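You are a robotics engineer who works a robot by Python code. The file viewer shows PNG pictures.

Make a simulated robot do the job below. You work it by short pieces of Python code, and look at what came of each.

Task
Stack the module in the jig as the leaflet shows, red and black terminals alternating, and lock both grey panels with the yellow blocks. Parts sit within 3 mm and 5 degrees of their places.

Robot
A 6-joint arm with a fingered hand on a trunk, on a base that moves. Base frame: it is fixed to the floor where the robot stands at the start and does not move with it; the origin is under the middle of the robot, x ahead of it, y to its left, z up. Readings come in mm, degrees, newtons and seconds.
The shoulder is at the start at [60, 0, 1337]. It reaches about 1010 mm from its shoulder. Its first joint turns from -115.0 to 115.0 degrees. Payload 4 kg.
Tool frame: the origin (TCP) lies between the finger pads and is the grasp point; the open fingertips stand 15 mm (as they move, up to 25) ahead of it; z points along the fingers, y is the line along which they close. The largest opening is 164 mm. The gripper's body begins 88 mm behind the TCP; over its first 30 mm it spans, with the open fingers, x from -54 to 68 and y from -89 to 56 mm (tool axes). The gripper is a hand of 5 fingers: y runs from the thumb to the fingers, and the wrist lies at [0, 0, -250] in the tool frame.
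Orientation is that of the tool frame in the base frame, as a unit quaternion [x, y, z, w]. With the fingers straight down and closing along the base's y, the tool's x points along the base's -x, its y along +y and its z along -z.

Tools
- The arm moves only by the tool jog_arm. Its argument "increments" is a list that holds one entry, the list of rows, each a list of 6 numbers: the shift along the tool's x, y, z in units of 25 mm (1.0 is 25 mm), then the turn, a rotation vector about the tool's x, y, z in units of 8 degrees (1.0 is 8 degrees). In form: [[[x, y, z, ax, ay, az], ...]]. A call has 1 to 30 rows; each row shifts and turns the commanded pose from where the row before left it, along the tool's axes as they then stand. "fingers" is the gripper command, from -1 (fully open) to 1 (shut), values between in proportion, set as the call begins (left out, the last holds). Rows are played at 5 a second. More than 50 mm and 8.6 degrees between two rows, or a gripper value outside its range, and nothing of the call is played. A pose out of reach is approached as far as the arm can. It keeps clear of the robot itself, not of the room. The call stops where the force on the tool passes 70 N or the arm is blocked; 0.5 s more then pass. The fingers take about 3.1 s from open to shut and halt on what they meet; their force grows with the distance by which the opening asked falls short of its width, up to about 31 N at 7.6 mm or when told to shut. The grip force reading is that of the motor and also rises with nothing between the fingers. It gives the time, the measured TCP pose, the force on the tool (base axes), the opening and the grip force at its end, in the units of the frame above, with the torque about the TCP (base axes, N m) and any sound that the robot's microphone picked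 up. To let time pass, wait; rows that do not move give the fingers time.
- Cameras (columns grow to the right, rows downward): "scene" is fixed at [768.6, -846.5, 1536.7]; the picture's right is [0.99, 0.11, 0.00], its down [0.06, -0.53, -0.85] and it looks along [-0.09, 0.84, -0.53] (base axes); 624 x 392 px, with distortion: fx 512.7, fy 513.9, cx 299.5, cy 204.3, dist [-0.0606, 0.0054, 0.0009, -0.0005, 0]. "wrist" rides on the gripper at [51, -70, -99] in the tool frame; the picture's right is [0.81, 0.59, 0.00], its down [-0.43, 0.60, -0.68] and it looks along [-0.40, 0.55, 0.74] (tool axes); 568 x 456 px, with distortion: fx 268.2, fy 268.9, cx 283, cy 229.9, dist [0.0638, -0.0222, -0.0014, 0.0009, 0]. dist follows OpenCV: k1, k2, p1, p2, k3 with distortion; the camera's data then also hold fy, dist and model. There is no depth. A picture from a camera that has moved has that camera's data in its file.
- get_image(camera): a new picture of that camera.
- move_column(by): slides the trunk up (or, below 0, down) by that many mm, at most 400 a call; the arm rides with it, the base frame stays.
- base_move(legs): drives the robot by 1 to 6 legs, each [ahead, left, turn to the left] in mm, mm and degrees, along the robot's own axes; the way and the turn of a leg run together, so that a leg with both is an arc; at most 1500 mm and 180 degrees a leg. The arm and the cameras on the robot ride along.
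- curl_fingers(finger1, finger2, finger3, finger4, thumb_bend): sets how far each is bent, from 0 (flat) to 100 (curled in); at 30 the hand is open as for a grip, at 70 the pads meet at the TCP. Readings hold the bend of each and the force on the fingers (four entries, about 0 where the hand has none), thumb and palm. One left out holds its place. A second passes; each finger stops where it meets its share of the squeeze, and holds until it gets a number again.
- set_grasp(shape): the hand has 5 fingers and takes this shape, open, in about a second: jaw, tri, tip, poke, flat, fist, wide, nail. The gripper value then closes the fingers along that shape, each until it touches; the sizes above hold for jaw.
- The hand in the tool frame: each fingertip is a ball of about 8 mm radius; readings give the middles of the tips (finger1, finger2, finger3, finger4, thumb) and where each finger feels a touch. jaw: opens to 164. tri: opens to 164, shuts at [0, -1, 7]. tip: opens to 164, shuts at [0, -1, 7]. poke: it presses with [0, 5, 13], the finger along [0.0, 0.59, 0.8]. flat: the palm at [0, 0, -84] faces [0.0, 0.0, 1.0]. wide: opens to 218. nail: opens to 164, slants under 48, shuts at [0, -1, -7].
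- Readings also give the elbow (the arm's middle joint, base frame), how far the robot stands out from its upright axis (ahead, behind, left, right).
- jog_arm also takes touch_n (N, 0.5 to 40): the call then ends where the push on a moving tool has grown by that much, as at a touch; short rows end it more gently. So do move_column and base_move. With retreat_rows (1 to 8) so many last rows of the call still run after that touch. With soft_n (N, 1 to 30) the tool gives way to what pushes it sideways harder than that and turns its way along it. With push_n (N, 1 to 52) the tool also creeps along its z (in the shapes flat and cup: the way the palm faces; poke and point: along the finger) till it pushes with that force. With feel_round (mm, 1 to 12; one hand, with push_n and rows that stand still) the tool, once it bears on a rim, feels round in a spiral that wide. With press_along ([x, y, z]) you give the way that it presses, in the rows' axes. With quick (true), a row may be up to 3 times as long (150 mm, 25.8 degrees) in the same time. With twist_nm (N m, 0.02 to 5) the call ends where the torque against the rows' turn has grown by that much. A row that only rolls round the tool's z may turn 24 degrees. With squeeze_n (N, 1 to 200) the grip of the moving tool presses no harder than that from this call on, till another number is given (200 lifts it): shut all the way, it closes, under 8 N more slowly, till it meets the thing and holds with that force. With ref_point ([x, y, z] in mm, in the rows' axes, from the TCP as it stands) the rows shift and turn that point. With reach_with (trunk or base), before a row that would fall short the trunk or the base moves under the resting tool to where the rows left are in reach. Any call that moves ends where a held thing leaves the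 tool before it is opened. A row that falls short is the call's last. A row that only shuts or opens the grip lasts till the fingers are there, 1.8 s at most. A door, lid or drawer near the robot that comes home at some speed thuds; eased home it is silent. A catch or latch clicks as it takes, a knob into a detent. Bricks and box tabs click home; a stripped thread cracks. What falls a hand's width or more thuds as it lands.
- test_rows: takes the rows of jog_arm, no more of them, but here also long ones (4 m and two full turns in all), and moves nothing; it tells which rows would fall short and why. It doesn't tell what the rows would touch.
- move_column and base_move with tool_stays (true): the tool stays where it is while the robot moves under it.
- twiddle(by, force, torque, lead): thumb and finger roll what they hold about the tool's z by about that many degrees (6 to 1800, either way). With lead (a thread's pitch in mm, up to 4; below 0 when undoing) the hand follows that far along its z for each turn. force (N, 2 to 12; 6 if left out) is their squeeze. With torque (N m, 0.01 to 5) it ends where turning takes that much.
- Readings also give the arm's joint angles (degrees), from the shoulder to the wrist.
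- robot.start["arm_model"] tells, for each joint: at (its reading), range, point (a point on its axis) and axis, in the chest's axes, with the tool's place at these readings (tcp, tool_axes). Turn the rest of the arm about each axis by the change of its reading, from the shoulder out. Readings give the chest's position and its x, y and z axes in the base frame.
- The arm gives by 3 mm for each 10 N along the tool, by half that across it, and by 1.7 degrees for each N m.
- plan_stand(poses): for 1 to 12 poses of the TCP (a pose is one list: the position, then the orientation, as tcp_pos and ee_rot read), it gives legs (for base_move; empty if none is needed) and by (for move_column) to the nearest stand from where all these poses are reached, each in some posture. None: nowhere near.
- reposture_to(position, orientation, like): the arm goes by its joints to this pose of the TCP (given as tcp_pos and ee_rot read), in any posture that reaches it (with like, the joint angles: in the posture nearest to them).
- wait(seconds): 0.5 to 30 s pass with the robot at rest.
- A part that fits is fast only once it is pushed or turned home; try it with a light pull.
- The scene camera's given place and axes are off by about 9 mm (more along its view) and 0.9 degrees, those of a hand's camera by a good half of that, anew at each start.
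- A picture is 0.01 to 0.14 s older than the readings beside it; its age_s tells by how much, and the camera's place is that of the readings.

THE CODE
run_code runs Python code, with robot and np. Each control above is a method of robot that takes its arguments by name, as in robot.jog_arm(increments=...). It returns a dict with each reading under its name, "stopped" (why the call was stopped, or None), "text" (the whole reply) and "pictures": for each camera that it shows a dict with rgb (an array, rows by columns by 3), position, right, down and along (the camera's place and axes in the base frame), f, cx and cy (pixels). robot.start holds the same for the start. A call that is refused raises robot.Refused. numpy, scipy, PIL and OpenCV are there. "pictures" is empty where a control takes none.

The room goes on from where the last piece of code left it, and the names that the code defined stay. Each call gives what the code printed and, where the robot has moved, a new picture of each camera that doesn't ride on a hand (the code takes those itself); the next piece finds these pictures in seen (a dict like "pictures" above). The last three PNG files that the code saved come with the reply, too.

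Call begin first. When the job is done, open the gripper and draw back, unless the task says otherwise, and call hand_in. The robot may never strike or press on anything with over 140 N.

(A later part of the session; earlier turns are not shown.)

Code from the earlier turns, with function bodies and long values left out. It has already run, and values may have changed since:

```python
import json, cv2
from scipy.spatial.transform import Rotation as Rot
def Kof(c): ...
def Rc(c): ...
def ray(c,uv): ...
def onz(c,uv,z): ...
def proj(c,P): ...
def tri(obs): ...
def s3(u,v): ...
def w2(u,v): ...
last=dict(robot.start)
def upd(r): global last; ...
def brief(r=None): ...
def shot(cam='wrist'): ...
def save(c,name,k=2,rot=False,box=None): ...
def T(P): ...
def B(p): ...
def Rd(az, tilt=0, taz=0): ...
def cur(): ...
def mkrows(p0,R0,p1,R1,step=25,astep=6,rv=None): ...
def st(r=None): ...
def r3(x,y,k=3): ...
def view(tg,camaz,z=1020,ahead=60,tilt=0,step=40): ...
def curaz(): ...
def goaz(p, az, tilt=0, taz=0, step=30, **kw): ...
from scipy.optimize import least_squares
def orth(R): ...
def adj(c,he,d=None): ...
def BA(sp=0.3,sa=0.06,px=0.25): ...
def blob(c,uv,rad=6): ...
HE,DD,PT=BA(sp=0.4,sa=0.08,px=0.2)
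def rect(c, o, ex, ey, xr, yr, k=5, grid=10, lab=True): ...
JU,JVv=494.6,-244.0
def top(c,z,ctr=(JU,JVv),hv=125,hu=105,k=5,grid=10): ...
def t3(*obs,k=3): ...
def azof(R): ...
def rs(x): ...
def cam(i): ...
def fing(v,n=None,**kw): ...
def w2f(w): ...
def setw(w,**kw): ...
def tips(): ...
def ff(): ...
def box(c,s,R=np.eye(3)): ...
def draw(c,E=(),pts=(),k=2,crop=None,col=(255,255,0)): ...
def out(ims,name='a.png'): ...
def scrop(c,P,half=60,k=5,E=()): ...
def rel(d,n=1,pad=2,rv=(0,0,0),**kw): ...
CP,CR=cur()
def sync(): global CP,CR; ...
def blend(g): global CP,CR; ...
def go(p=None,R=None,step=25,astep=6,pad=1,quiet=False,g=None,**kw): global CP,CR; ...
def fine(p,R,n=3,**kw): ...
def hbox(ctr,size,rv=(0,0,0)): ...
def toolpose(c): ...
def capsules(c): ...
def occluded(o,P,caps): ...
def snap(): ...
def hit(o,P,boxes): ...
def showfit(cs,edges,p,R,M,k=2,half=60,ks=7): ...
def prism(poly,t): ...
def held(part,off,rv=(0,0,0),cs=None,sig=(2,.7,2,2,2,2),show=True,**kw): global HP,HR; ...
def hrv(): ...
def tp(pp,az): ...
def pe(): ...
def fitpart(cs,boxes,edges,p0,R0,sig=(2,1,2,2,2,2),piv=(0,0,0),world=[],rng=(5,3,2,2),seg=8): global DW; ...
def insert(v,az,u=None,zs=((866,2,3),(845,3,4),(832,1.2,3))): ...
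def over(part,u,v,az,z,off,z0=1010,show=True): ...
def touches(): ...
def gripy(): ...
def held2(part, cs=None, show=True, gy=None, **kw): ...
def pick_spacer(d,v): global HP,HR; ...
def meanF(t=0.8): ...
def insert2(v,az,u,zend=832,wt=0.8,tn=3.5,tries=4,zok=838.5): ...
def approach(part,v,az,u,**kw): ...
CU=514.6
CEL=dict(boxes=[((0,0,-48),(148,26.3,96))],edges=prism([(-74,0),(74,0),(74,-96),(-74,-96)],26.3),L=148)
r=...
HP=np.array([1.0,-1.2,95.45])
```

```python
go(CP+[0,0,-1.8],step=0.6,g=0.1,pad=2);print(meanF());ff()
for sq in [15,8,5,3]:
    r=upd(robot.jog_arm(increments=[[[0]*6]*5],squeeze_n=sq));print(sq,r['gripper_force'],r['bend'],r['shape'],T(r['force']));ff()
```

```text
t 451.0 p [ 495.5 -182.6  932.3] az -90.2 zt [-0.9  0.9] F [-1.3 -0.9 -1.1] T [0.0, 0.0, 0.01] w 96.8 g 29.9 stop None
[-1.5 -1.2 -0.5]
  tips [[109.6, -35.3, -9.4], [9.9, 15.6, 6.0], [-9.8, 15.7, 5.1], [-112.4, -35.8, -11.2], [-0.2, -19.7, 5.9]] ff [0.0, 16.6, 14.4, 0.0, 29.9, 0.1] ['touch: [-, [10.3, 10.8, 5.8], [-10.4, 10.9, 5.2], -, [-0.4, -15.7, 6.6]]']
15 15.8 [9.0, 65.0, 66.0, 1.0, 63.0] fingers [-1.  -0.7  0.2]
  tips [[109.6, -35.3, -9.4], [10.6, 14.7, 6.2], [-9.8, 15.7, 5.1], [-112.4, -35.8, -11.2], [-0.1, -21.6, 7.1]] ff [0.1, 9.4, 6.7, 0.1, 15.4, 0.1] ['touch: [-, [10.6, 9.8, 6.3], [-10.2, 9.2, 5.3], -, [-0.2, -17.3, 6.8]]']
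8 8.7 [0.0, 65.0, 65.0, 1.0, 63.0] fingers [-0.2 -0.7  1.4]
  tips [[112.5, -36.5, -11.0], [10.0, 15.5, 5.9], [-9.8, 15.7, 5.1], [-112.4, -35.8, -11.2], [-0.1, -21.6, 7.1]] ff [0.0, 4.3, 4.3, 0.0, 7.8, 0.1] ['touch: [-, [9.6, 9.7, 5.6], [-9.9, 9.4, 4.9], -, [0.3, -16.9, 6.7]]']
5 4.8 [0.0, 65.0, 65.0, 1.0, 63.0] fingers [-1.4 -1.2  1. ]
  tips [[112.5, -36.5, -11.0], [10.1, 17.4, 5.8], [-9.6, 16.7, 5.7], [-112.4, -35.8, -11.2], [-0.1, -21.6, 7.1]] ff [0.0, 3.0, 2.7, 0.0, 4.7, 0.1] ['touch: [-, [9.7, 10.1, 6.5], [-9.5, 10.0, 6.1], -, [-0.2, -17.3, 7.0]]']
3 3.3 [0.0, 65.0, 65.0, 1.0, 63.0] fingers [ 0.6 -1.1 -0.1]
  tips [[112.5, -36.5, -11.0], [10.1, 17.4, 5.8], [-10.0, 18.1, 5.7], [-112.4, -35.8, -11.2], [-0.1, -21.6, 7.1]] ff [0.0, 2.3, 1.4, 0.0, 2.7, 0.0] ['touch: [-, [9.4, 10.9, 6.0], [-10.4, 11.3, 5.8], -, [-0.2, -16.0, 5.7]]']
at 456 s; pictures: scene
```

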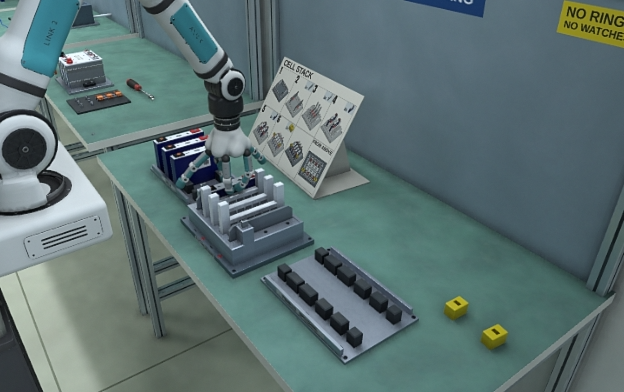

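```python
for i in range(4):
    go(CP+[0,0,1.0],g=0.0,pad=2,quiet=True);print(meanF(0.6),last['gripper_force'],last['finger forces'])
r=upd(robot.curl_fingers(finger2=61,finger3=61,thumb_bend=60));st();ff();print(r['bend'])
go(CP+[0,0,25],step=4,touch_n=5)
go(CP*[1,1,0]+[0,0,1010],Rd(-90),step=12,touch_n=4,pad=2)
c=shot();out(draw(c,box([JU,JVv+63,836+48],[148,26.3,96]),k=2),'b.png')
r=fing(w2f(42),4);print(r['shape'],r['bend'],r['width'])
```

```text
[ 1.7 -0.6 -2. ] 3.5 [0.1, 2.1, 1.3, 0.1, 2.6, 0.1]
[ 1.8 -0.9 -1. ] 3.1 [0.0, 2.1, 1.4, 0.1, 2.6, 0.0]
[-0.1 -1.1 -2.8] 2.9 [0.1, 1.6, 1.3, 0.0, 2.4, 0.0]
[-1.2 -1.1 -2.7] 2.8 [0.0, 1.5, 1.2, 0.1, 2.4, 0.0]
t 462.8 p [ 495.9 -184.3  934.7] az -90.3 zt [-0.9  1.1] F [-0.2 -0.7  0.2] T [0.0, 0.0, -0.03] w 98.4 g 0.0 stop None
  tips [[112.5, -36.5, -11.0], [12.7, 19.0, 6.0], [-14.3, 20.5, 6.3], [-112.4, -35.8, -11.2], [0.7, -28.1, 6.5]] ff [0.1, 0.0, 0.0, 0.0, 0.0, 0.1] []
[0.0, 63.0, 62.0, 1.0, 60.0]
t 464.5 p [ 495.9 -183.9  957.2] az -90.3 zt [-0.9  1.1] F [-0.1  0.6 -0.3] T [-0.01, -0.02, 0.01] w 98.4 g 0.1 stop None
t 467.1 p [ 496.  -182.6 1009.3] az -89.7 zt [0. 0.] F [1.1 0.4 0.3] T [-0.0, 0.03, 0.0] w 98.4 g 0.0 stop None
tri [0.0, 60.0, 60.0, 0.0, 60.0] 41.0
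at 468 s; pictures: scene, b.png
```

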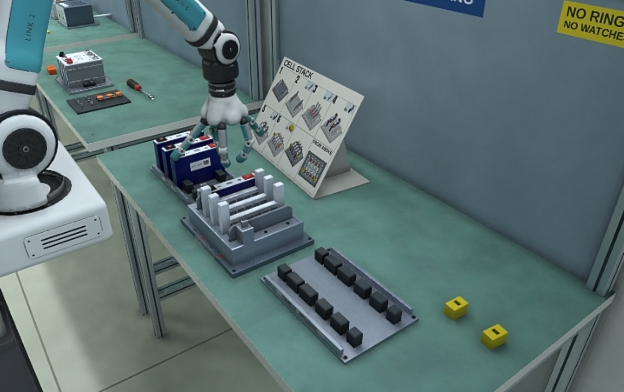

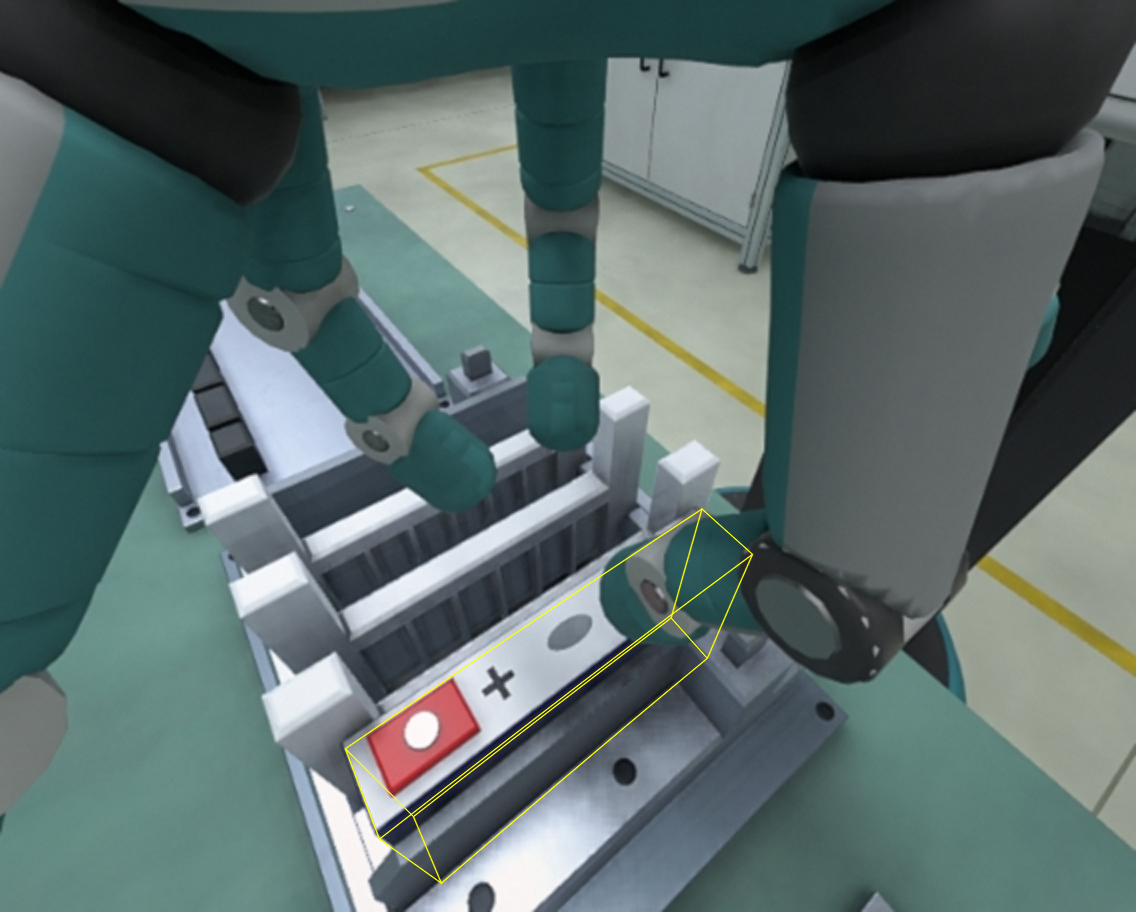

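```python
def camfix(c,names=None):
    # correct a wrist picture's pose on the jig's screw heads
    a=adj(c,HE);ob={}
    for n in names or [n for n in PT if n[0]=='J' or n in('RLB','RLF','CRB','CRF')]:
        if (PT[n]-a['position'])@a['along']<30: continue
        uv=proj(a,PT[n])[0];b=blob(c,uv,rad=4*268/np.linalg.norm(PT[n]-a['position'])+2.5)
        if b is not None and np.linalg.norm(b-uv)<3: ob[n]=b
    f=lambda d:np.r_[(lambda r:np.sign(r)*np.sqrt(np.log1p(r*r)))(((proj(adj(c,HE,d),[PT[n] for n in ob])-np.array(list(ob.values())))/0.25).ravel()),d[:3]/0.7,d[3:]/0.15]
    if len(ob)>=2:
        DD[c['id']]=least_squares(f,np.zeros(6)).x;print('camfix',list(ob),DD[c['id']].round(2).tolist())
upd(robot.curl_fingers(finger1=0,finger2=0,finger3=0,finger4=0,thumb_bend=0))
go([470,-244,1040],Rd(36),step=30,astep=8)
go([520,-244,1030],Rd(36,30,180),pad=3)
c=shot();camfix(c)
out([top(c,954,hv=90,hu=95,k=5),top(c,932,hv=90,hu=95,k=5)])
go([500,-200,1040],Rd(36))
```

```text
t 473.3 p [ 470.7 -244.3 1041.1] az 36.1 zt [ 0.2 -0. ] F [-0.9  0.   0. ] T [0.01, 0.01, 0.04] w 110.1 g 0.0 stop None
t 475.6 p [ 515.3 -245.  1028.7] az 39.6 zt [-27.6   0.2] F [-0.5 -0.2 -1.4] T [0.01, -0.03, -0.04] w 124.2 g 0.0 stop None
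camfix ['CRF', 'JFR', 'JLb', 'JLm', 'JRb', 'JRm', 'RLF'] [-0.67, -1.13, -1.8, 0.01, -0.05, 0.03]
t 477.3 p [ 498.4 -199.3 1039.5] az 36.0 zt [ 0.6 -0.1] F [-0.5  0.5  0.2] T [0.0, 0.04, 0.0] w 124.1 g 0.2 stop None
at 477 s; pictures: scene, a.png
```

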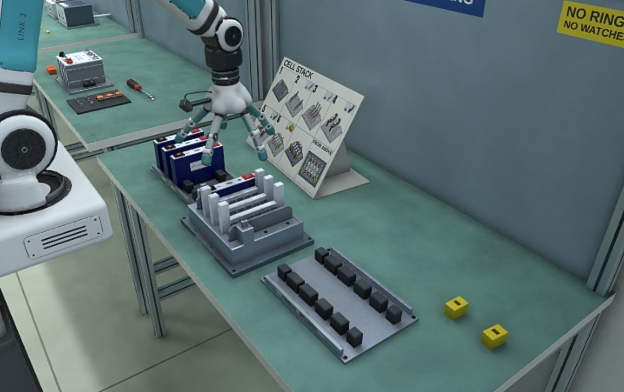

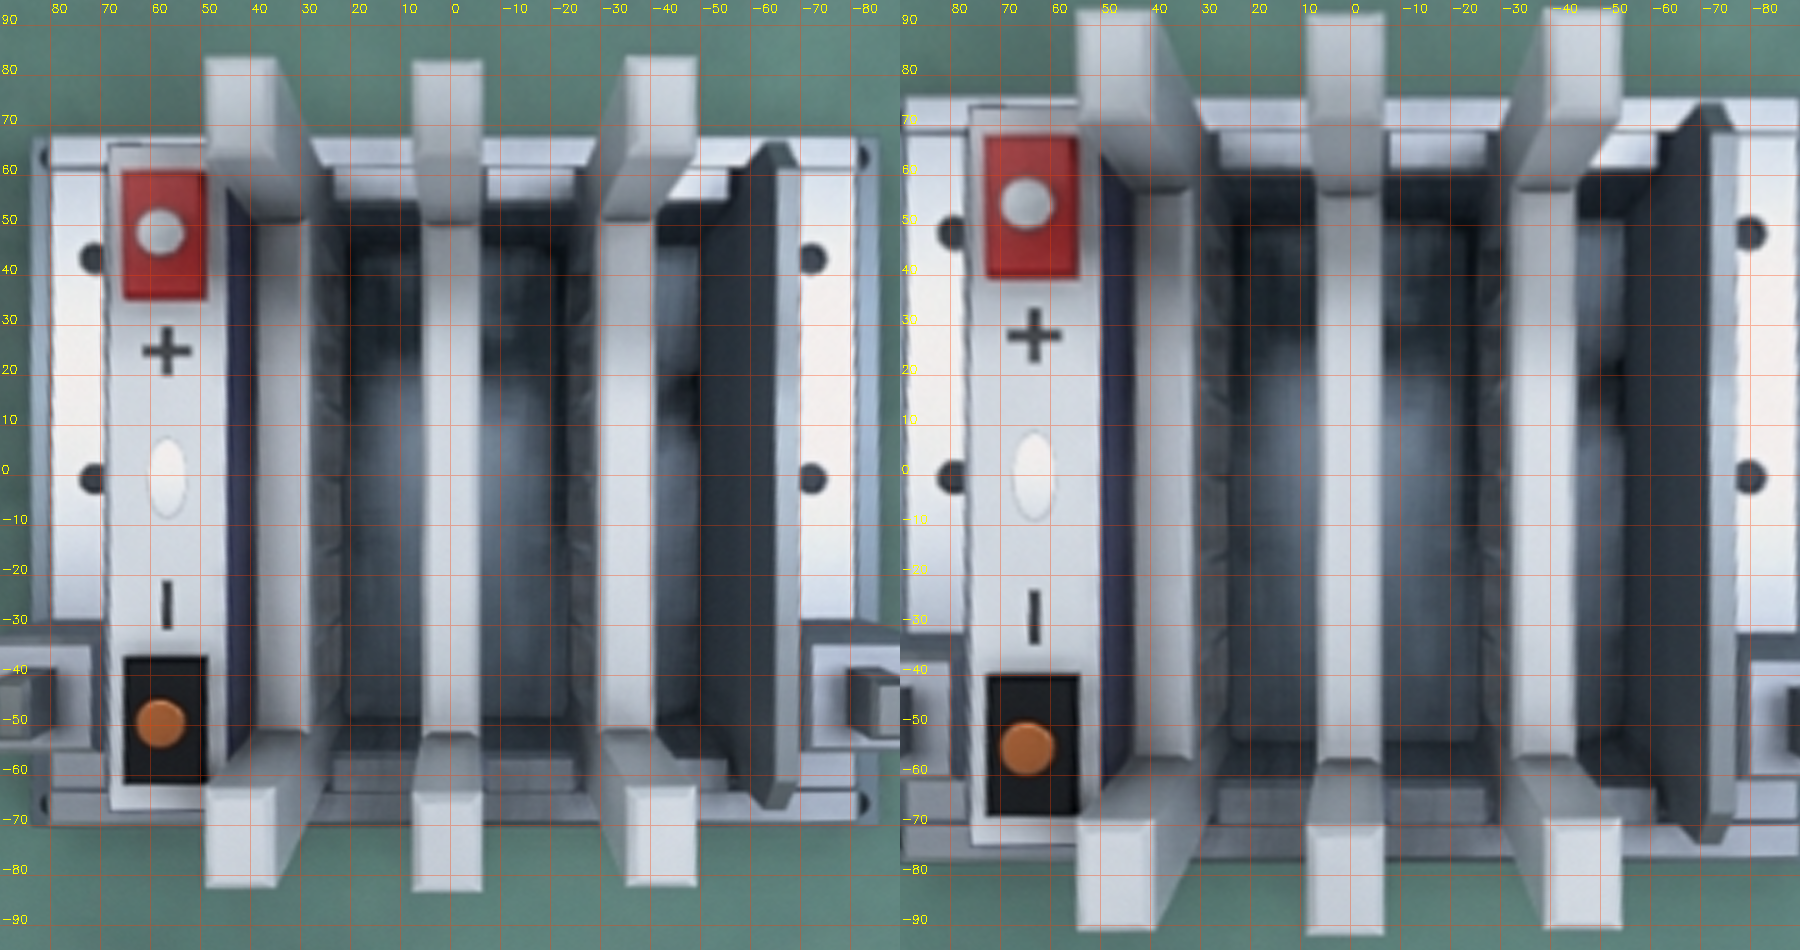

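```python
def pick_cell(v,az,zg=926.5):
    s=1 if az<0 else -1
    fing(w2f(42),2,squeeze_n=28)
    go([CU-20,v,1030],Rd(az),step=30,astep=8);setw(42);assert last['shape']=='tri'
    d=over(CEL,CU,v,az,950,-2.3*s,z0=1020,show=False);print(d)
    r=go(CP*[1,1,0]+[0.8*d[0],0.8*(d[1]-2.3*s),zg],Rd(az),step=4,touch_n=4,g=0.2);assert not r['stopped']
    r=fing(1,3,squeeze_n=28);r=fing(1,3);st();ff();assert 22<r['width']<29
    upd(robot.curl_fingers(finger1=0,finger4=0))
    go(CP+[0,0,8],step=2,pad=2);print(meanF());ff()
    go(CP+[0,0,26],step=4,pad=2)
    cs=held(CEL,[0,gripy()-.4,zg-831.3],(0,0,0),rng=(12,8,5,3,2,2),sig=(2,.5,2,3,3,2),show=False)
pick_cell(40.7,-90)
go(CP*[1,1,0]+[0,0,1064],step=10,pad=1)
go(*tp([JU+0.4,JVv-20.9,970],-90),step=12,pad=2)
go(*tp([JU+0.4,JVv-20.9,959],-90),step=3,pad=3);pe()
cs=held2(CEL,gy=gripy()-0.4)
```

```text
t 482.4 p [ 493.1   41.1 1028.9] az -90.1 zt [ 0.3 -0.2] F [-0.1 -0.1 -0.3] T [-0.03, -0.0, -0.01] w 41.6 g 0.0 stop None
t 484.0 p [ 513.5   37.5 1021.3] az -89.9 zt [0.4 0.2] F [-0.5 -0.1 -0.1] T [0.01, 0.01, 0.01] w 41.6 g 0.1 stop None
t 487.2 p [515.2  37.9 953.3] az -89.9 zt [0.4 0.2] F [ 0.8  0.6 -0.5] T [0.01, 0.02, -0.06] w 41.6 g 0.1 stop None
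t 488.4 p [514.4  38.7 949.6] az -89.9 zt [-0.1 -0.2] F [ 0.2  0.5 -0.2] T [0.03, 0.02, 0.02] w 41.6 g 0.1 stop None
  est [514.5  38.5 949.9] az -89.97 [-0.02, -0.06]
  tips [[112.0, -36.8, -10.6], [17.1, 22.9, 6.8], [-16.6, 23.0, 6.1], [-113.6, -37.2, -10.4], [0.0, -29.0, 6.4]] ff [0.0, 0.1, 0.0, 0.0, 0.1, 0.0] []
fit [0.45, 0.03, -0.62, -0.08, 0.03, 0.08, -1.19, 0.59, 0.1] sd [0.13, 0.14, 0.37, 0.09, 0.1, 0.09] n [52, 34] good 78
[515.   40.7 830.6] [515.   40.8 900.6] tool [514.5  37.8 949.5]
[  0.5   3.  -48.8]
t 490.0 p [514.8  38.9 925.7] az -89.9 zt [-0.1 -0.2] F [-0.1 -0.3  0.4] T [0.0, 0.0, 0.0] w 41.6 g 0.0 stop None
t 493.2 p [515.2  39.1 925.3] az -89.9 zt [-0.1 -0.2] F [-0.  -0.4 -1.4] T [0.02, 0.02, 0.02] w 27.2 g 28.1 stop None
  tips [[88.7, -28.7, 4.6], [10.0, 15.9, 6.3], [-9.9, 15.8, 4.4], [-90.1, -28.9, 5.0], [-0.6, -21.8, 6.7]] ff [0.0, 14.7, 14.0, 0.1, 28.5, 0.1] ['touch: [-, [10.4, 11.2, 6.1], [-9.6, 11.7, 5.2], -, [0.2, -15.5, 6.1]]']
t 495.8 p [516.1  39.  934.3] az -89.9 zt [-0.1 -0.2] F [-0.2 -0.4 -8.1] T [-0.03, -0.02, 0.01] w 96.9 g 28.6 stop None
[-0.2  0.1 -8. ]
  tips [[110.2, -36.2, -10.2], [10.0, 15.9, 6.3], [-9.9, 15.8, 4.4], [-112.1, -36.6, -11.2], [-0.6, -21.8, 6.7]] ff [0.0, 14.8, 13.7, 0.0, 28.7, 0.0] ['touch: [-, [9.8, 10.6, 6.4], [-10.1, 10.9, 4.6], -, [0.9, -16.4, 6.1]]']
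t 498.7 p [515.9  39.  960.1] az -89.9 zt [-0.1 -0.2] F [ 0.4  0.3 -7.4] T [-0.02, -0.01, 0.02] w 96.9 g 28.5 stop None
fit [-1.25, 0.28, -0.24, -0.4, 0.83, 0.19, -0.86, 0.39, 0.06] sd [0.1, 0.17, 0.27, 0.08, 0.09, 0.09] n [47, 33] good 76
in hand [0.02, -2.48, 94.95] [-0.4, 0.83, 0.19]  ends rel. jig [[-54.5, 285.5, 864.2], [93.4, 285.4, 866.0]]
t 501.3 p [ 514.5   39.  1062. ] az -89.9 zt [ 0.  -0.3] F [ 0.2 -0.1 -7.1] T [-0.01, -0.03, 0.01] w 96.9 g 28.6 stop None
t 507.1 p [ 497.5 -268.1 1064.2] az -90.1 zt [-0.9  0.6] F [-0.1 -0.2 -8.1] T [-0.02, 0.03, 0.0] w 96.9 g 28.9 stop None
t 508.5 p [ 495.6 -267.4 1054. ] az -90.1 zt [-0.9  0.6] F [-0.  -0.8 -8.3] T [-0.02, 0.02, -0.01] w 96.9 g 28.7 stop None
   part bottom rel jig [ -0.5 -19.9 959.1] est [  0.1 -20.6 959. ]
fit [-0.01, -0.02, 0.13, 0.51, 0.17, 0.11, 0.11, -0.24, -0.59] sd [0.1, 0.18, 0.3, 0.08, 0.09, 0.09] n [45, 35] good 72
in hand [0.27, -3.56, 95.08] [0.11, 1.0, 0.29]  ends rel. jig [[-73.9, -20.6, 959.7], [74.1, -21.2, 959.9]]
at 509 s; pictures: scene, a.png
```

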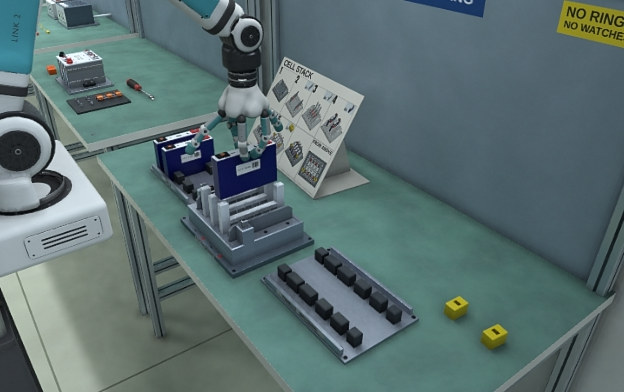

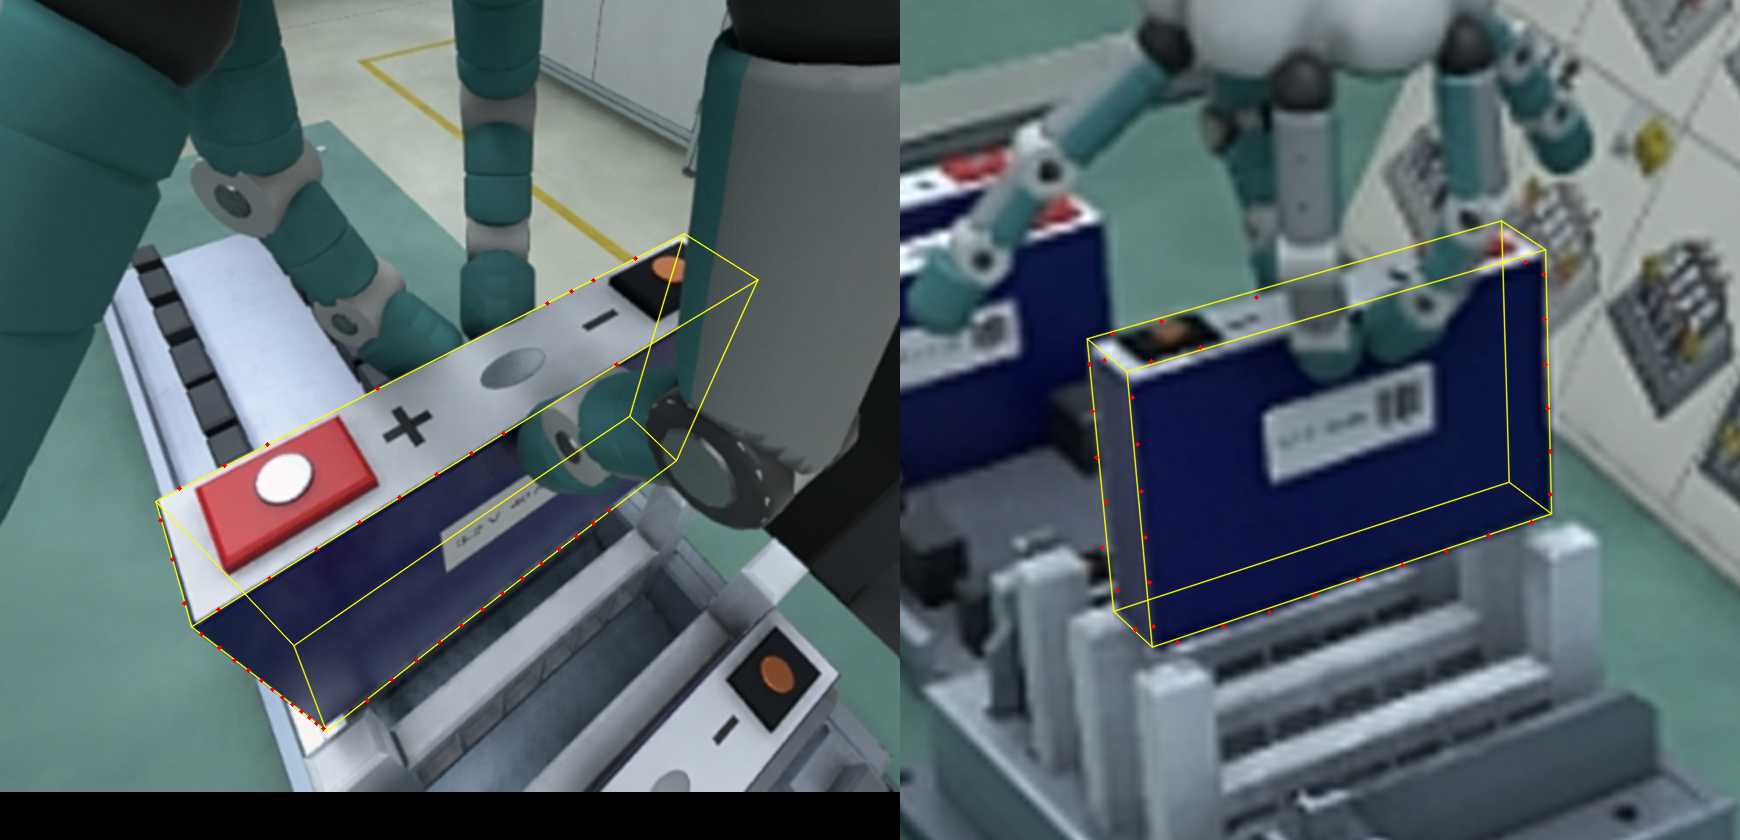

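```python
HP[1]=-3.1;HR=Rot.from_rotvec(np.radians([-0.2,1.0,0.25])).as_matrix()
r=go(*tp([JU+0.4,JVv-20.9,944],-90),step=1.5,touch_n=4,pad=1,g=0.15);pe();print(meanF())
if not r['stopped']:
    r=go(*tp([JU+0.4,JVv-20.9,884],-90),step=4,touch_n=5,pad=1,g=0.3);pe();print(meanF())
if not r['stopped']:
    z=insert2(-21,-90,JU+0.5,tn=7,tries=3)
c,s=snap();out([draw(c,k=2,crop=(30,60,480,456)),scrop(s,cur()[0],60,7)])
```

```text
t 510.9 p [ 496.8 -268.9 1040.6] az -89.4 zt [-1.   0.5] F [ 0.1 -0.2 -8. ] T [-0.03, -0.02, 0.01] w 96.9 g 28.6 stop None
   part bottom rel jig [  0.7 -21.  945.6] est [  0.4 -20.9 944.2]
[ 1.4 -0.8 -8.3]
t 515.4 p [ 497.4 -269.4  979.1] az -89.5 zt [-1.   0.5] F [ 1.  -0.2 -7.7] T [0.01, -0.01, -0.02] w 96.9 g 28.7 stop None
   part bottom rel jig [  1.3 -21.5 884.1] est [  0.7 -21.1 884. ]
[ 0.3  0.8 -7.2]
t 518.0 p [ 497.3 -267.8  972.3] az -89.7 zt [-1.   0.1] F [-1.4  1.5 -4.2] T [0.03, -0.06, 0.01] w 96.8 g 30.6 stop stopped in row 6: the force on the tool changed by as much as was asked; the commanded pose now lies on the row's line, as far along as the tool got
  try 0 z 877.4 F [-2.3  1.2 -5.6] T [0.03, 0.0, 0.0] off [0. 0.]
  tips [[110.2, -36.2, -10.2], [9.5, 15.6, 6.4], [-9.9, 15.8, 4.4], [-112.1, -36.6, -11.2], [-0.6, -21.8, 6.7]] ff [0.1, 15.8, 13.8, 0.0, 30.6, 0.0] ['touch: [-, [8.6, 11.1, 5.3], [-10.7, 10.9, 5.6], -, [-0.3, -15.5, 6.4]]']
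t 520.6 p [ 495.  -268.9  970.7] az -89.5 zt [-1.   0.1] F [ 0.2 -0.1 -8. ] T [0.03, 0.0, -0.03] w 96.8 g 29.3 stop stopped in row 4: the force on the tool changed by as much as was asked; the commanded pose now lies on the row's line, as far along as the tool got
  try 1 z 875.9 F [-0.6 -0.2 -7.4] T [0.02, 0.02, -0.01] off [-0.9  0.5]
  tips [[110.2, -36.2, -10.2], [9.5, 15.6, 6.4], [-9.9, 15.8, 4.4], [-112.1, -36.6, -11.2], [-0.6, -21.8, 6.7]] ff [0.0, 15.6, 13.9, 0.1, 29.7, 0.0] ['touch: [-, [8.6, 10.9, 6.3], [-9.7, 10.8, 5.4], -, [0.4, -16.0, 5.5]]']
at 521 s; pictures: scene, a.png
```

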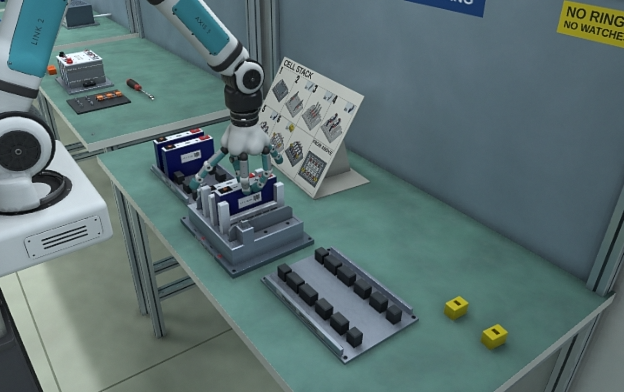

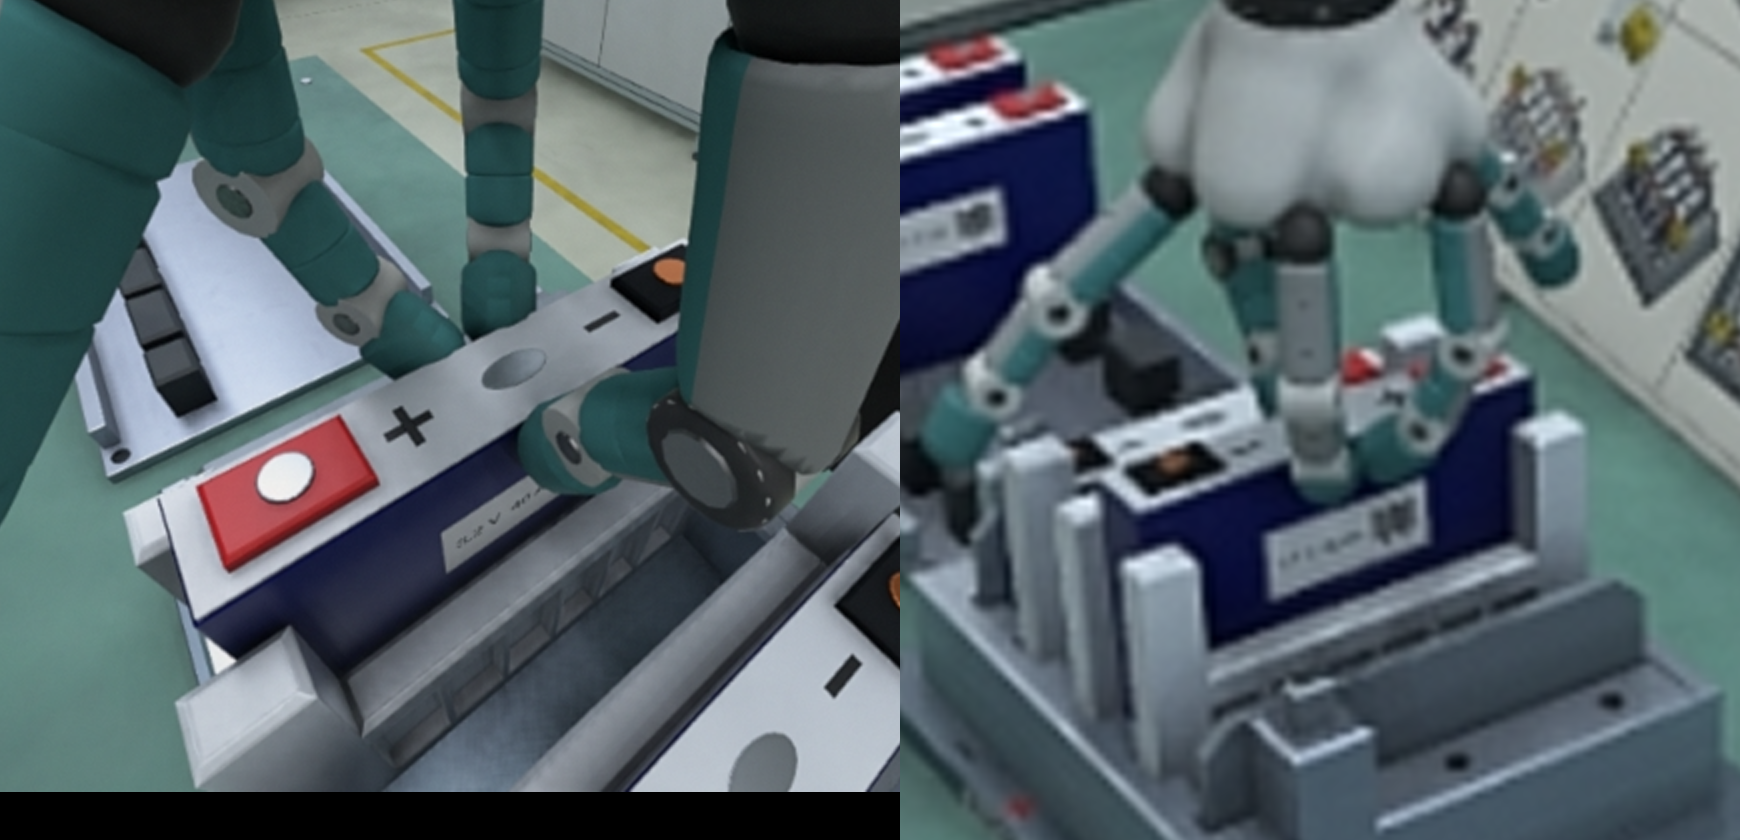

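```python
z=insert2(-20.8,-90,JU-0.4,tn=7,tries=3)
```

```text
t 527.8 p [ 496.8 -268.9  931.1] az -89.9 zt [-1.   0.3] F [ 0.5 -0.3 -5.5] T [0.03, 0.02, 0.02] w 96.8 g 30.3 stop stopped in row 12: the force on the tool changed by as much as was asked; the commanded pose now lies on the row's line, as far along as the tool got
  try 0 z 836.3 F [ 2.1 -0.3 -5.7] T [0.03, -0.05, -0.01] off [0. 0.]
  tips [[110.2, -36.2, -10.2], [9.5, 15.6, 6.4], [-9.9, 15.8, 4.4], [-112.1, -36.6, -11.2], [-0.6, -21.8, 6.7]] ff [0.0, 15.5, 14.3, 0.0, 30.3, 0.0] ['touch: [-, [8.8, 11.2, 6.0], [-10.0, 11.2, 4.6], -, [-0.1, -16.6, 6.0]]']
at 529 s; pictures: scene
```

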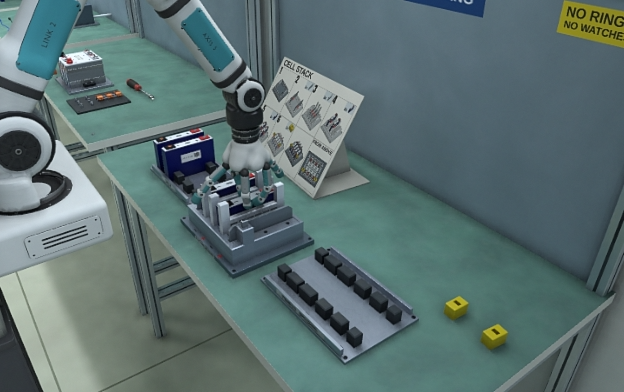

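```python
go(CP+[0.5,0,2.5],step=1,g=0.0,pad=2);print(meanF())
def ztop():
    c=shot();c['tool']=toolpose(c);a=cam(c);p,R=c['tool']
    g=c['rgb'].astype(int)
    # centre of the terminal stud that is nearest the camera, as a height on the cell's middle plane
    P=p+R@(HP+HR@[53,0,-101.5]);uv=proj(a,P)[0];x0,y0=int(uv[0]),int(uv[1]);sub=g[y0-26:y0+27,x0-26:x0+27]
    m=((sub[...,1]>130)&(sub[...,2]>130)) if RED else (sub[...,0]>100)&(sub[...,0]-sub[...,2]>50)
    n,lab,stt,cen=cv2.connectedComponentsWithStats(m.astype('u1'));k=1+np.argmin(np.linalg.norm(cen[1:]-26,axis=1)+100*(stt[1:,4]<80))
    o,d=ray(a,cen[k]+[x0-26,y0-26]);o=R.T@(o-p);d=R.T@d;Q=R.T@(P-p);q=o+d*(Q[1]-o[1])/d[1];return (q-Q).round(1)
RED=True
print(ztop())
for sq in [14,10,8,7,6,5,4,3]:
    r=upd(robot.jog_arm(increments=[[[0]*6]*6],squeeze_n=sq));F=T(r['force']);print(sq,r['gripper_force'],r['finger forces'],F,ztop())
    if F[2]>-5: break
```

```text
t 529.7 p [ 496.5 -268.9  933. ] az -89.9 zt [-1.   0.3] F [-0.4  0.2 -8.3] T [-0.02, 0.02, 0.03] w 96.8 g 29.8 stop None
[ 0.8  0.1 -7.8]
[-0. -0. -0.]
14 14.2 [0.0, 7.4, 6.9, 0.0, 14.4, 0.0] [-0.3 -0.  -7.5] [0.1 0.  1.6]
10 9.7 [0.1, 5.0, 4.9, 0.0, 10.0, 0.0] [ 0.2  0.2 -7.1] [0.2 0.  2.4]
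8 7.8 [0.0, 4.1, 3.9, 0.0, 7.9, 0.0] [ 0.5 -0.5 -7.4] [0.2 0.  3. ]
7 7.1 [0.0, 3.7, 3.9, 0.0, 7.5, 0.0] [ 0.6  0.4 -6.6] [0.2 0.  3. ]
6 5.5 [0.0, 3.0, 3.1, 0.0, 5.8, 0.0] [ 0.4 -0.5 -5.7] [0.2 0.  3.1]
5 4.6 [0.0, 2.6, 2.6, 0.0, 4.8, 0.0] [-0.1 -1.1 -3.9] [0.2 0.  3.4]
at 538 s; pictures: scene
```

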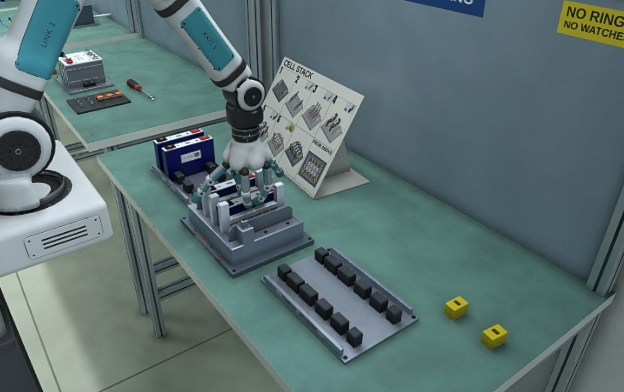

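```python
r=upd(robot.jog_arm(increments=[[[0]*6]*3],squeeze_n=3))
r=upd(robot.curl_fingers(finger2=61,finger3=61,thumb_bend=60));st();ff()
go(CP+[0,0,25],step=4,touch_n=5)
go(CP*[1,1,0]+[0,0,1020],Rd(-90),step=12,touch_n=4,pad=2)
c=shot();out(draw(c,box([JU,JVv+63,836+48],[148,26.3,96])+box([JU,JVv-21,836+48],[148,26.3,96]),k=2),'b.png')
pick_cell(100.6,90,zg=928.3)
cs=held2(CEL,gy=gripy()-0.4)
```

```text
t 540.4 p [ 496.3 -267.7  934.1] az -89.9 zt [-1.   0.3] F [ 0.9  0.4 -0.3] T [-0.04, -0.02, 0.03] w 95.5 g 0.0 stop None
  tips [[109.0, -36.3, -9.5], [13.1, 17.9, 6.4], [-13.1, 20.1, 7.3], [-112.1, -36.6, -11.2], [0.1, -28.7, 6.4]] ff [0.0, 0.0, 0.1, 0.0, 0.0, 0.0] []
t 542.1 p [ 496.  -267.8  959.9] az -89.9 zt [-1.   0.3] F [0.1 0.1 0. ] T [0.0, -0.01, 0.04] w 95.5 g 0.1 stop None
t 545.1 p [ 496.5 -268.2 1019.7] az -89.9 zt [-0.1 -0.2] F [-0.5  0.5  0. ] T [0.02, -0.01, 0.01] w 95.5 g 0.0 stop None
t 551.4 p [ 493.9  101.3 1029.1] az 90.1 zt [ 0.1 -0. ] F [-0.6 -0.5 -1. ] T [-0.02, 0.03, 0.0] w 41.3 g 0.0 stop None
t 552.9 p [ 514.8  102.6 1019.7] az 90.1 zt [ 0.1 -0. ] F [-0.2 -0.7 -0.1] T [0.02, 0.01, 0.0] w 41.3 g 0.0 stop None
t 556.0 p [514.2 103.4 953.5] az 90.1 zt [ 0.1 -0. ] F [ 0.3 -0.9  0.3] T [-0.02, 0.02, 0.01] w 41.3 g 0.1 stop None
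t 557.1 p [515.4 102.3 950.4] az 90.1 zt [ 0.1 -0. ] F [-0.2  0.6  0.2] T [0.01, -0.02, -0.02] w 41.3 g 0.0 stop None
  est [514.8 102.7 950.1] az 90.03 [0.03, -0.01]
  tips [[112.9, -36.7, -10.9], [17.6, 24.4, 6.0], [-17.2, 23.5, 5.9], [-112.8, -36.2, -11.0], [0.1, -28.7, 6.4]] ff [0.1, 0.0, 0.0, 0.0, 0.0, 0.0] []
fit [-1.16, -0.94, -1.74, -0.1, -0.12, 0.0, -1.97, 0.77, -0.02] sd [0.14, 0.16, 0.41, 0.1, 0.11, 0.09] n [51, 36] good 72
[515.8  99.7 831.7] [515.6  99.5 901.7] tool [515.5 100.9 951.9]
[  0.2  -1.4 -50.1]
t 558.9 p [513.9 103.6 928.7] az 90.1 zt [ 0.1 -0. ] F [-0.1 -0.9  0.8] T [-0.03, 0.01, 0.0] w 41.3 g 0.1 stop None
t 562.1 p [513.7 104.1 928.2] az 90.1 zt [ 0.1 -0. ] F [-0.6 -0.1  0.2] T [0.01, 0.0, 0.0] w 29.5 g 27.8 stop None
  tips [[100.2, -32.1, 0.1], [8.2, 15.0, 5.1], [-8.9, 15.0, 5.2], [-91.4, -29.5, 5.0], [0.3, -22.1, 4.9]] ff [0.0, 14.4, 12.6, 0.0, 26.7, 0.0] ['touch: [-, [8.8, 9.7, 5.2], [-9.2, 9.8, 4.6], -, [-0.1, -17.1, 4.4]]']
Traceback (most recent call last):
  File "code61", line 7, in <module>
    pick_cell(100.6,90,zg=928.3)
    ~~~~~~~~~^^^^^^^^^^^^^^^^^^^
  File "code57", line 8, in pick_cell
    r=fing(1,3,squeeze_n=28);r=fing(1,3);st();ff();assert 22<r['width']<29
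                                                          ^^^^^^^^^^^^^^^^
AssertionError
at 562 s; pictures: scene, b.png
```

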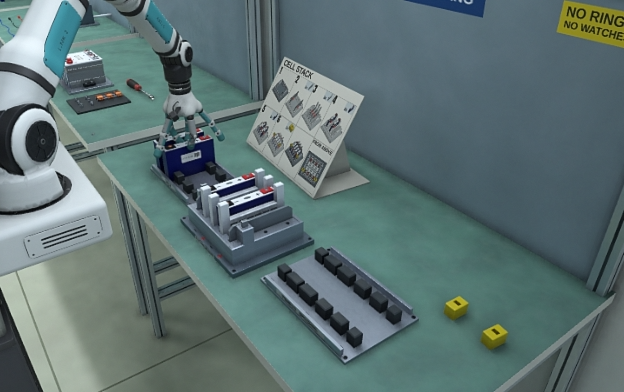

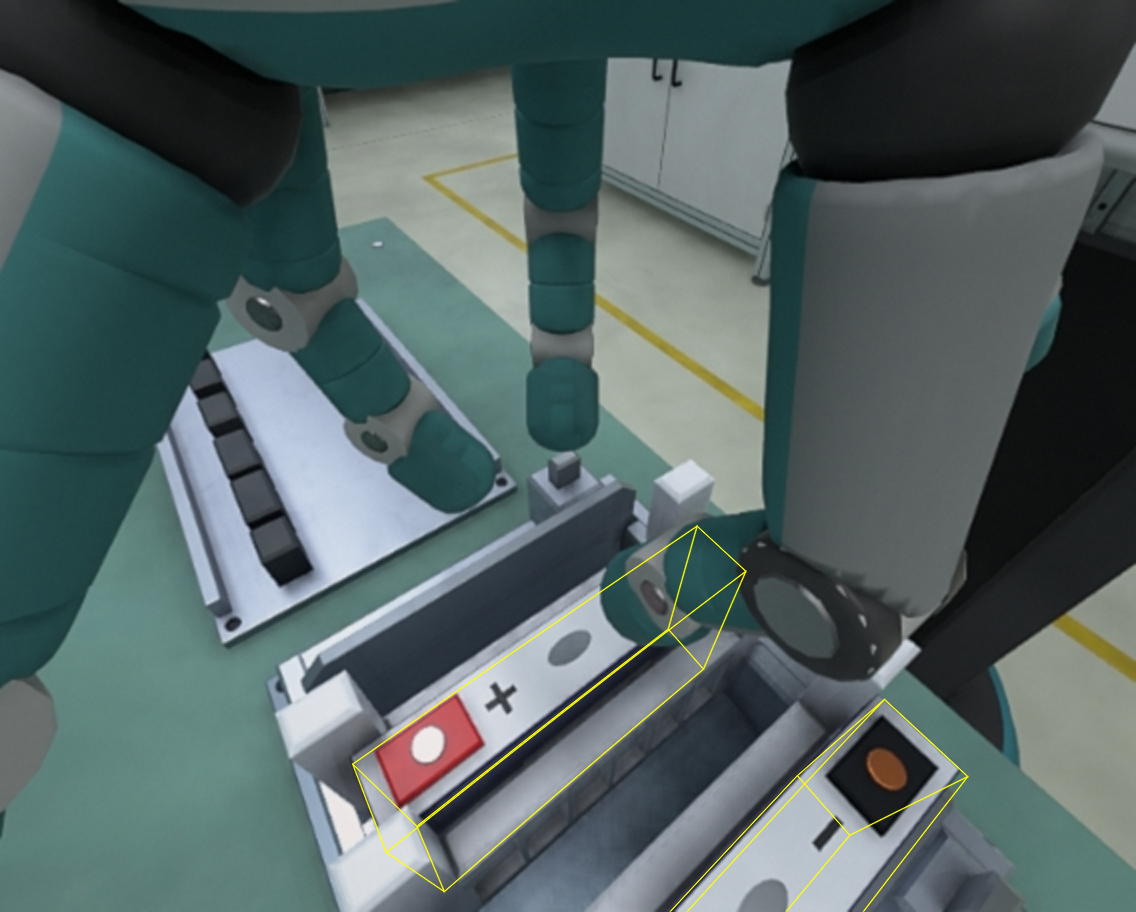

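```python
upd(robot.curl_fingers(finger1=0,finger4=0));ff()
cs=held(CEL,[0,gripy()-.4,97.3],(0,0,0),rng=(12,8,5,3,2,2),sig=(2,.5,2,3,3,2))
print('top of cell in tool z',HP[2]-96)
```

```text
tips [[111.1, -35.5, -10.4], [8.2, 15.0, 5.1], [-8.9, 15.0, 5.2], [-110.7, -36.7, -9.9], [0.3, -22.1, 4.9]] ff [0.1, 14.7, 12.4, 0.0, 27.1, 0.0] ['touch: [-, [8.4, 9.6, 5.2], [-8.8, 9.7, 5.1], -, [0.3, -17.0, 5.6]]']
fit [-1.06, -0.47, 0.02, -0.76, 0.15, 0.13, -1.14, 0.46, -0.11] sd [0.11, 0.21, 0.33, 0.1, 0.1, 0.1] n [42, 33] good 69
in hand [-0.82, -3.21, 97.31] [-0.76, 0.15, 0.13]  ends rel. jig [[94.2, 344.4, 831.4], [-53.8, 344.6, 831.3]]
top of cell in tool z 1.3069088395483277
at 563 s; pictures: scene, a.png
```

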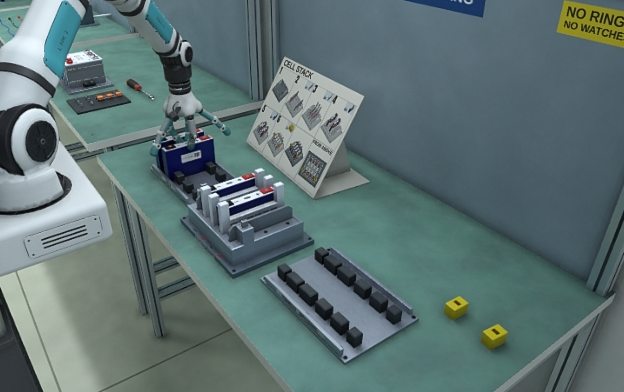

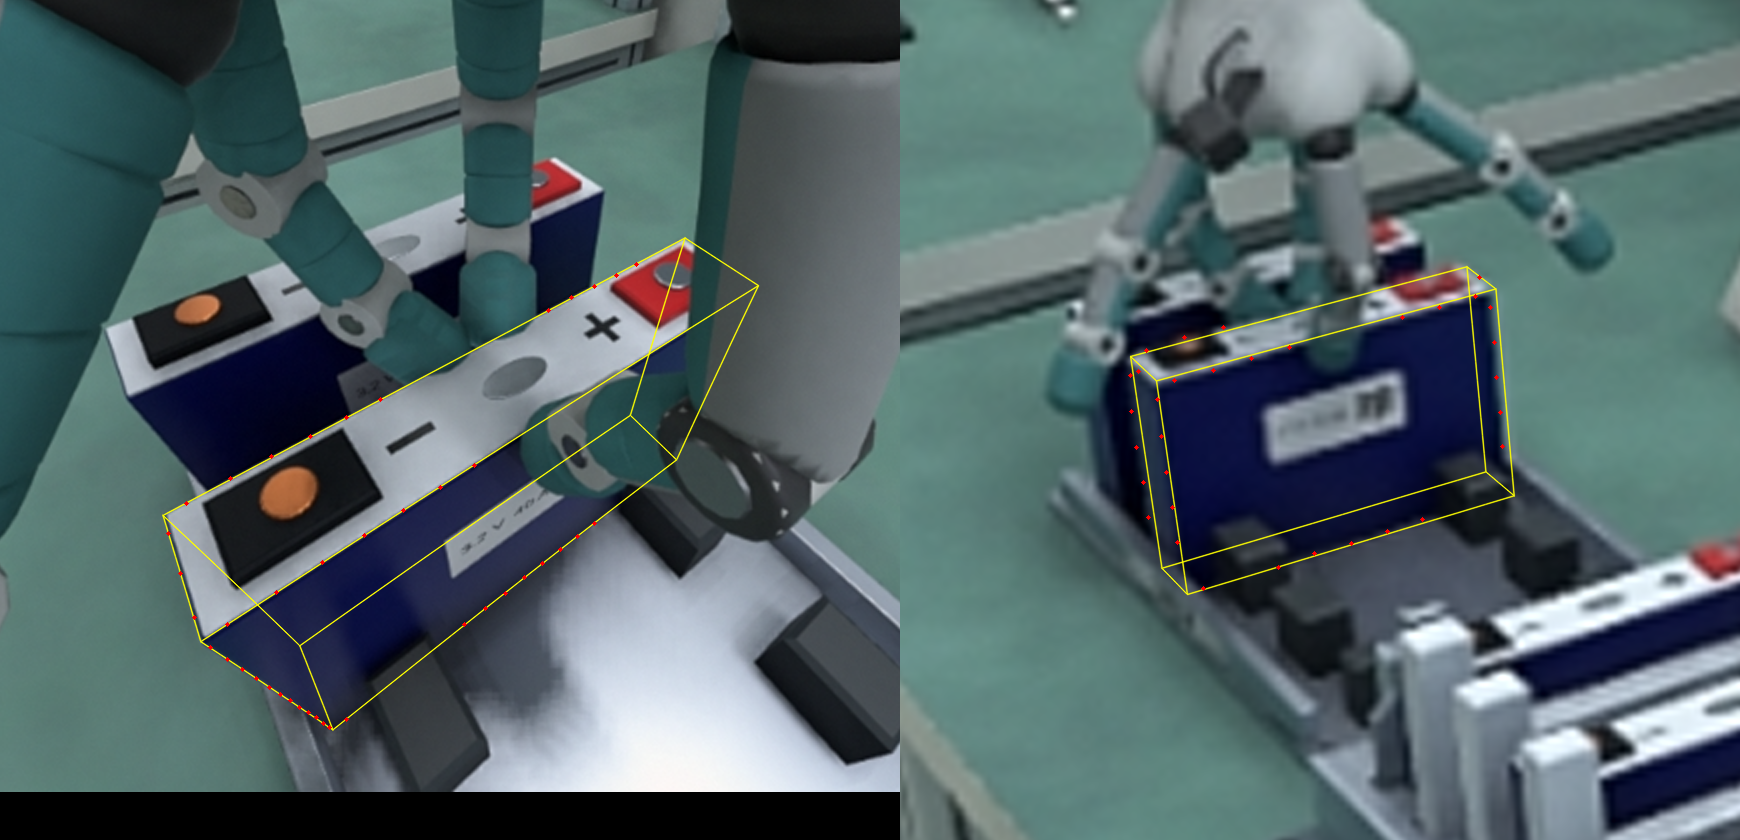

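```python
RED=False
print(ztop())
go(CP+[0,0,8],step=2,pad=2);print(meanF());ff();print(ztop())
print(meanF(8));ff();print(ztop())
```

```text
[ 0.2 -0.   0.1]
t 565.1 p [514.1 101.9 936.9] az 90.1 zt [0.1 0.1] F [ 0.  -0.1 -7.6] T [0.06, 0.02, 0.02] w 98.5 g 26.8 stop None
[-0.8 -0.3 -8.1]
  tips [[110.9, -35.4, -10.9], [8.2, 15.0, 5.1], [-8.9, 15.0, 5.2], [-110.7, -36.7, -9.9], [0.3, -22.1, 4.9]] ff [0.0, 14.3, 12.4, 0.0, 26.8, 0.0] ['touch: [-, [8.1, 10.1, 4.8], [-8.9, 8.2, 5.5], -, [-0.7, -18.0, 5.1]]']
[0.1 0.  0.1]
[-0.3 -0.7 -7.9]
  tips [[110.9, -35.4, -10.9], [8.2, 15.0, 5.1], [-8.9, 15.0, 5.2], [-110.7, -36.7, -9.9], [0.3, -22.1, 4.9]] ff [0.0, 14.4, 12.3, 0.1, 26.8, 0.0] ['touch: [-, [8.4, 9.9, 5.6], [-8.5, 10.3, 5.4], -, [-0.2, -18.2, 5.2]]']
[ 0.1 -0.   0.1]
at 574 s; pictures: scene
```

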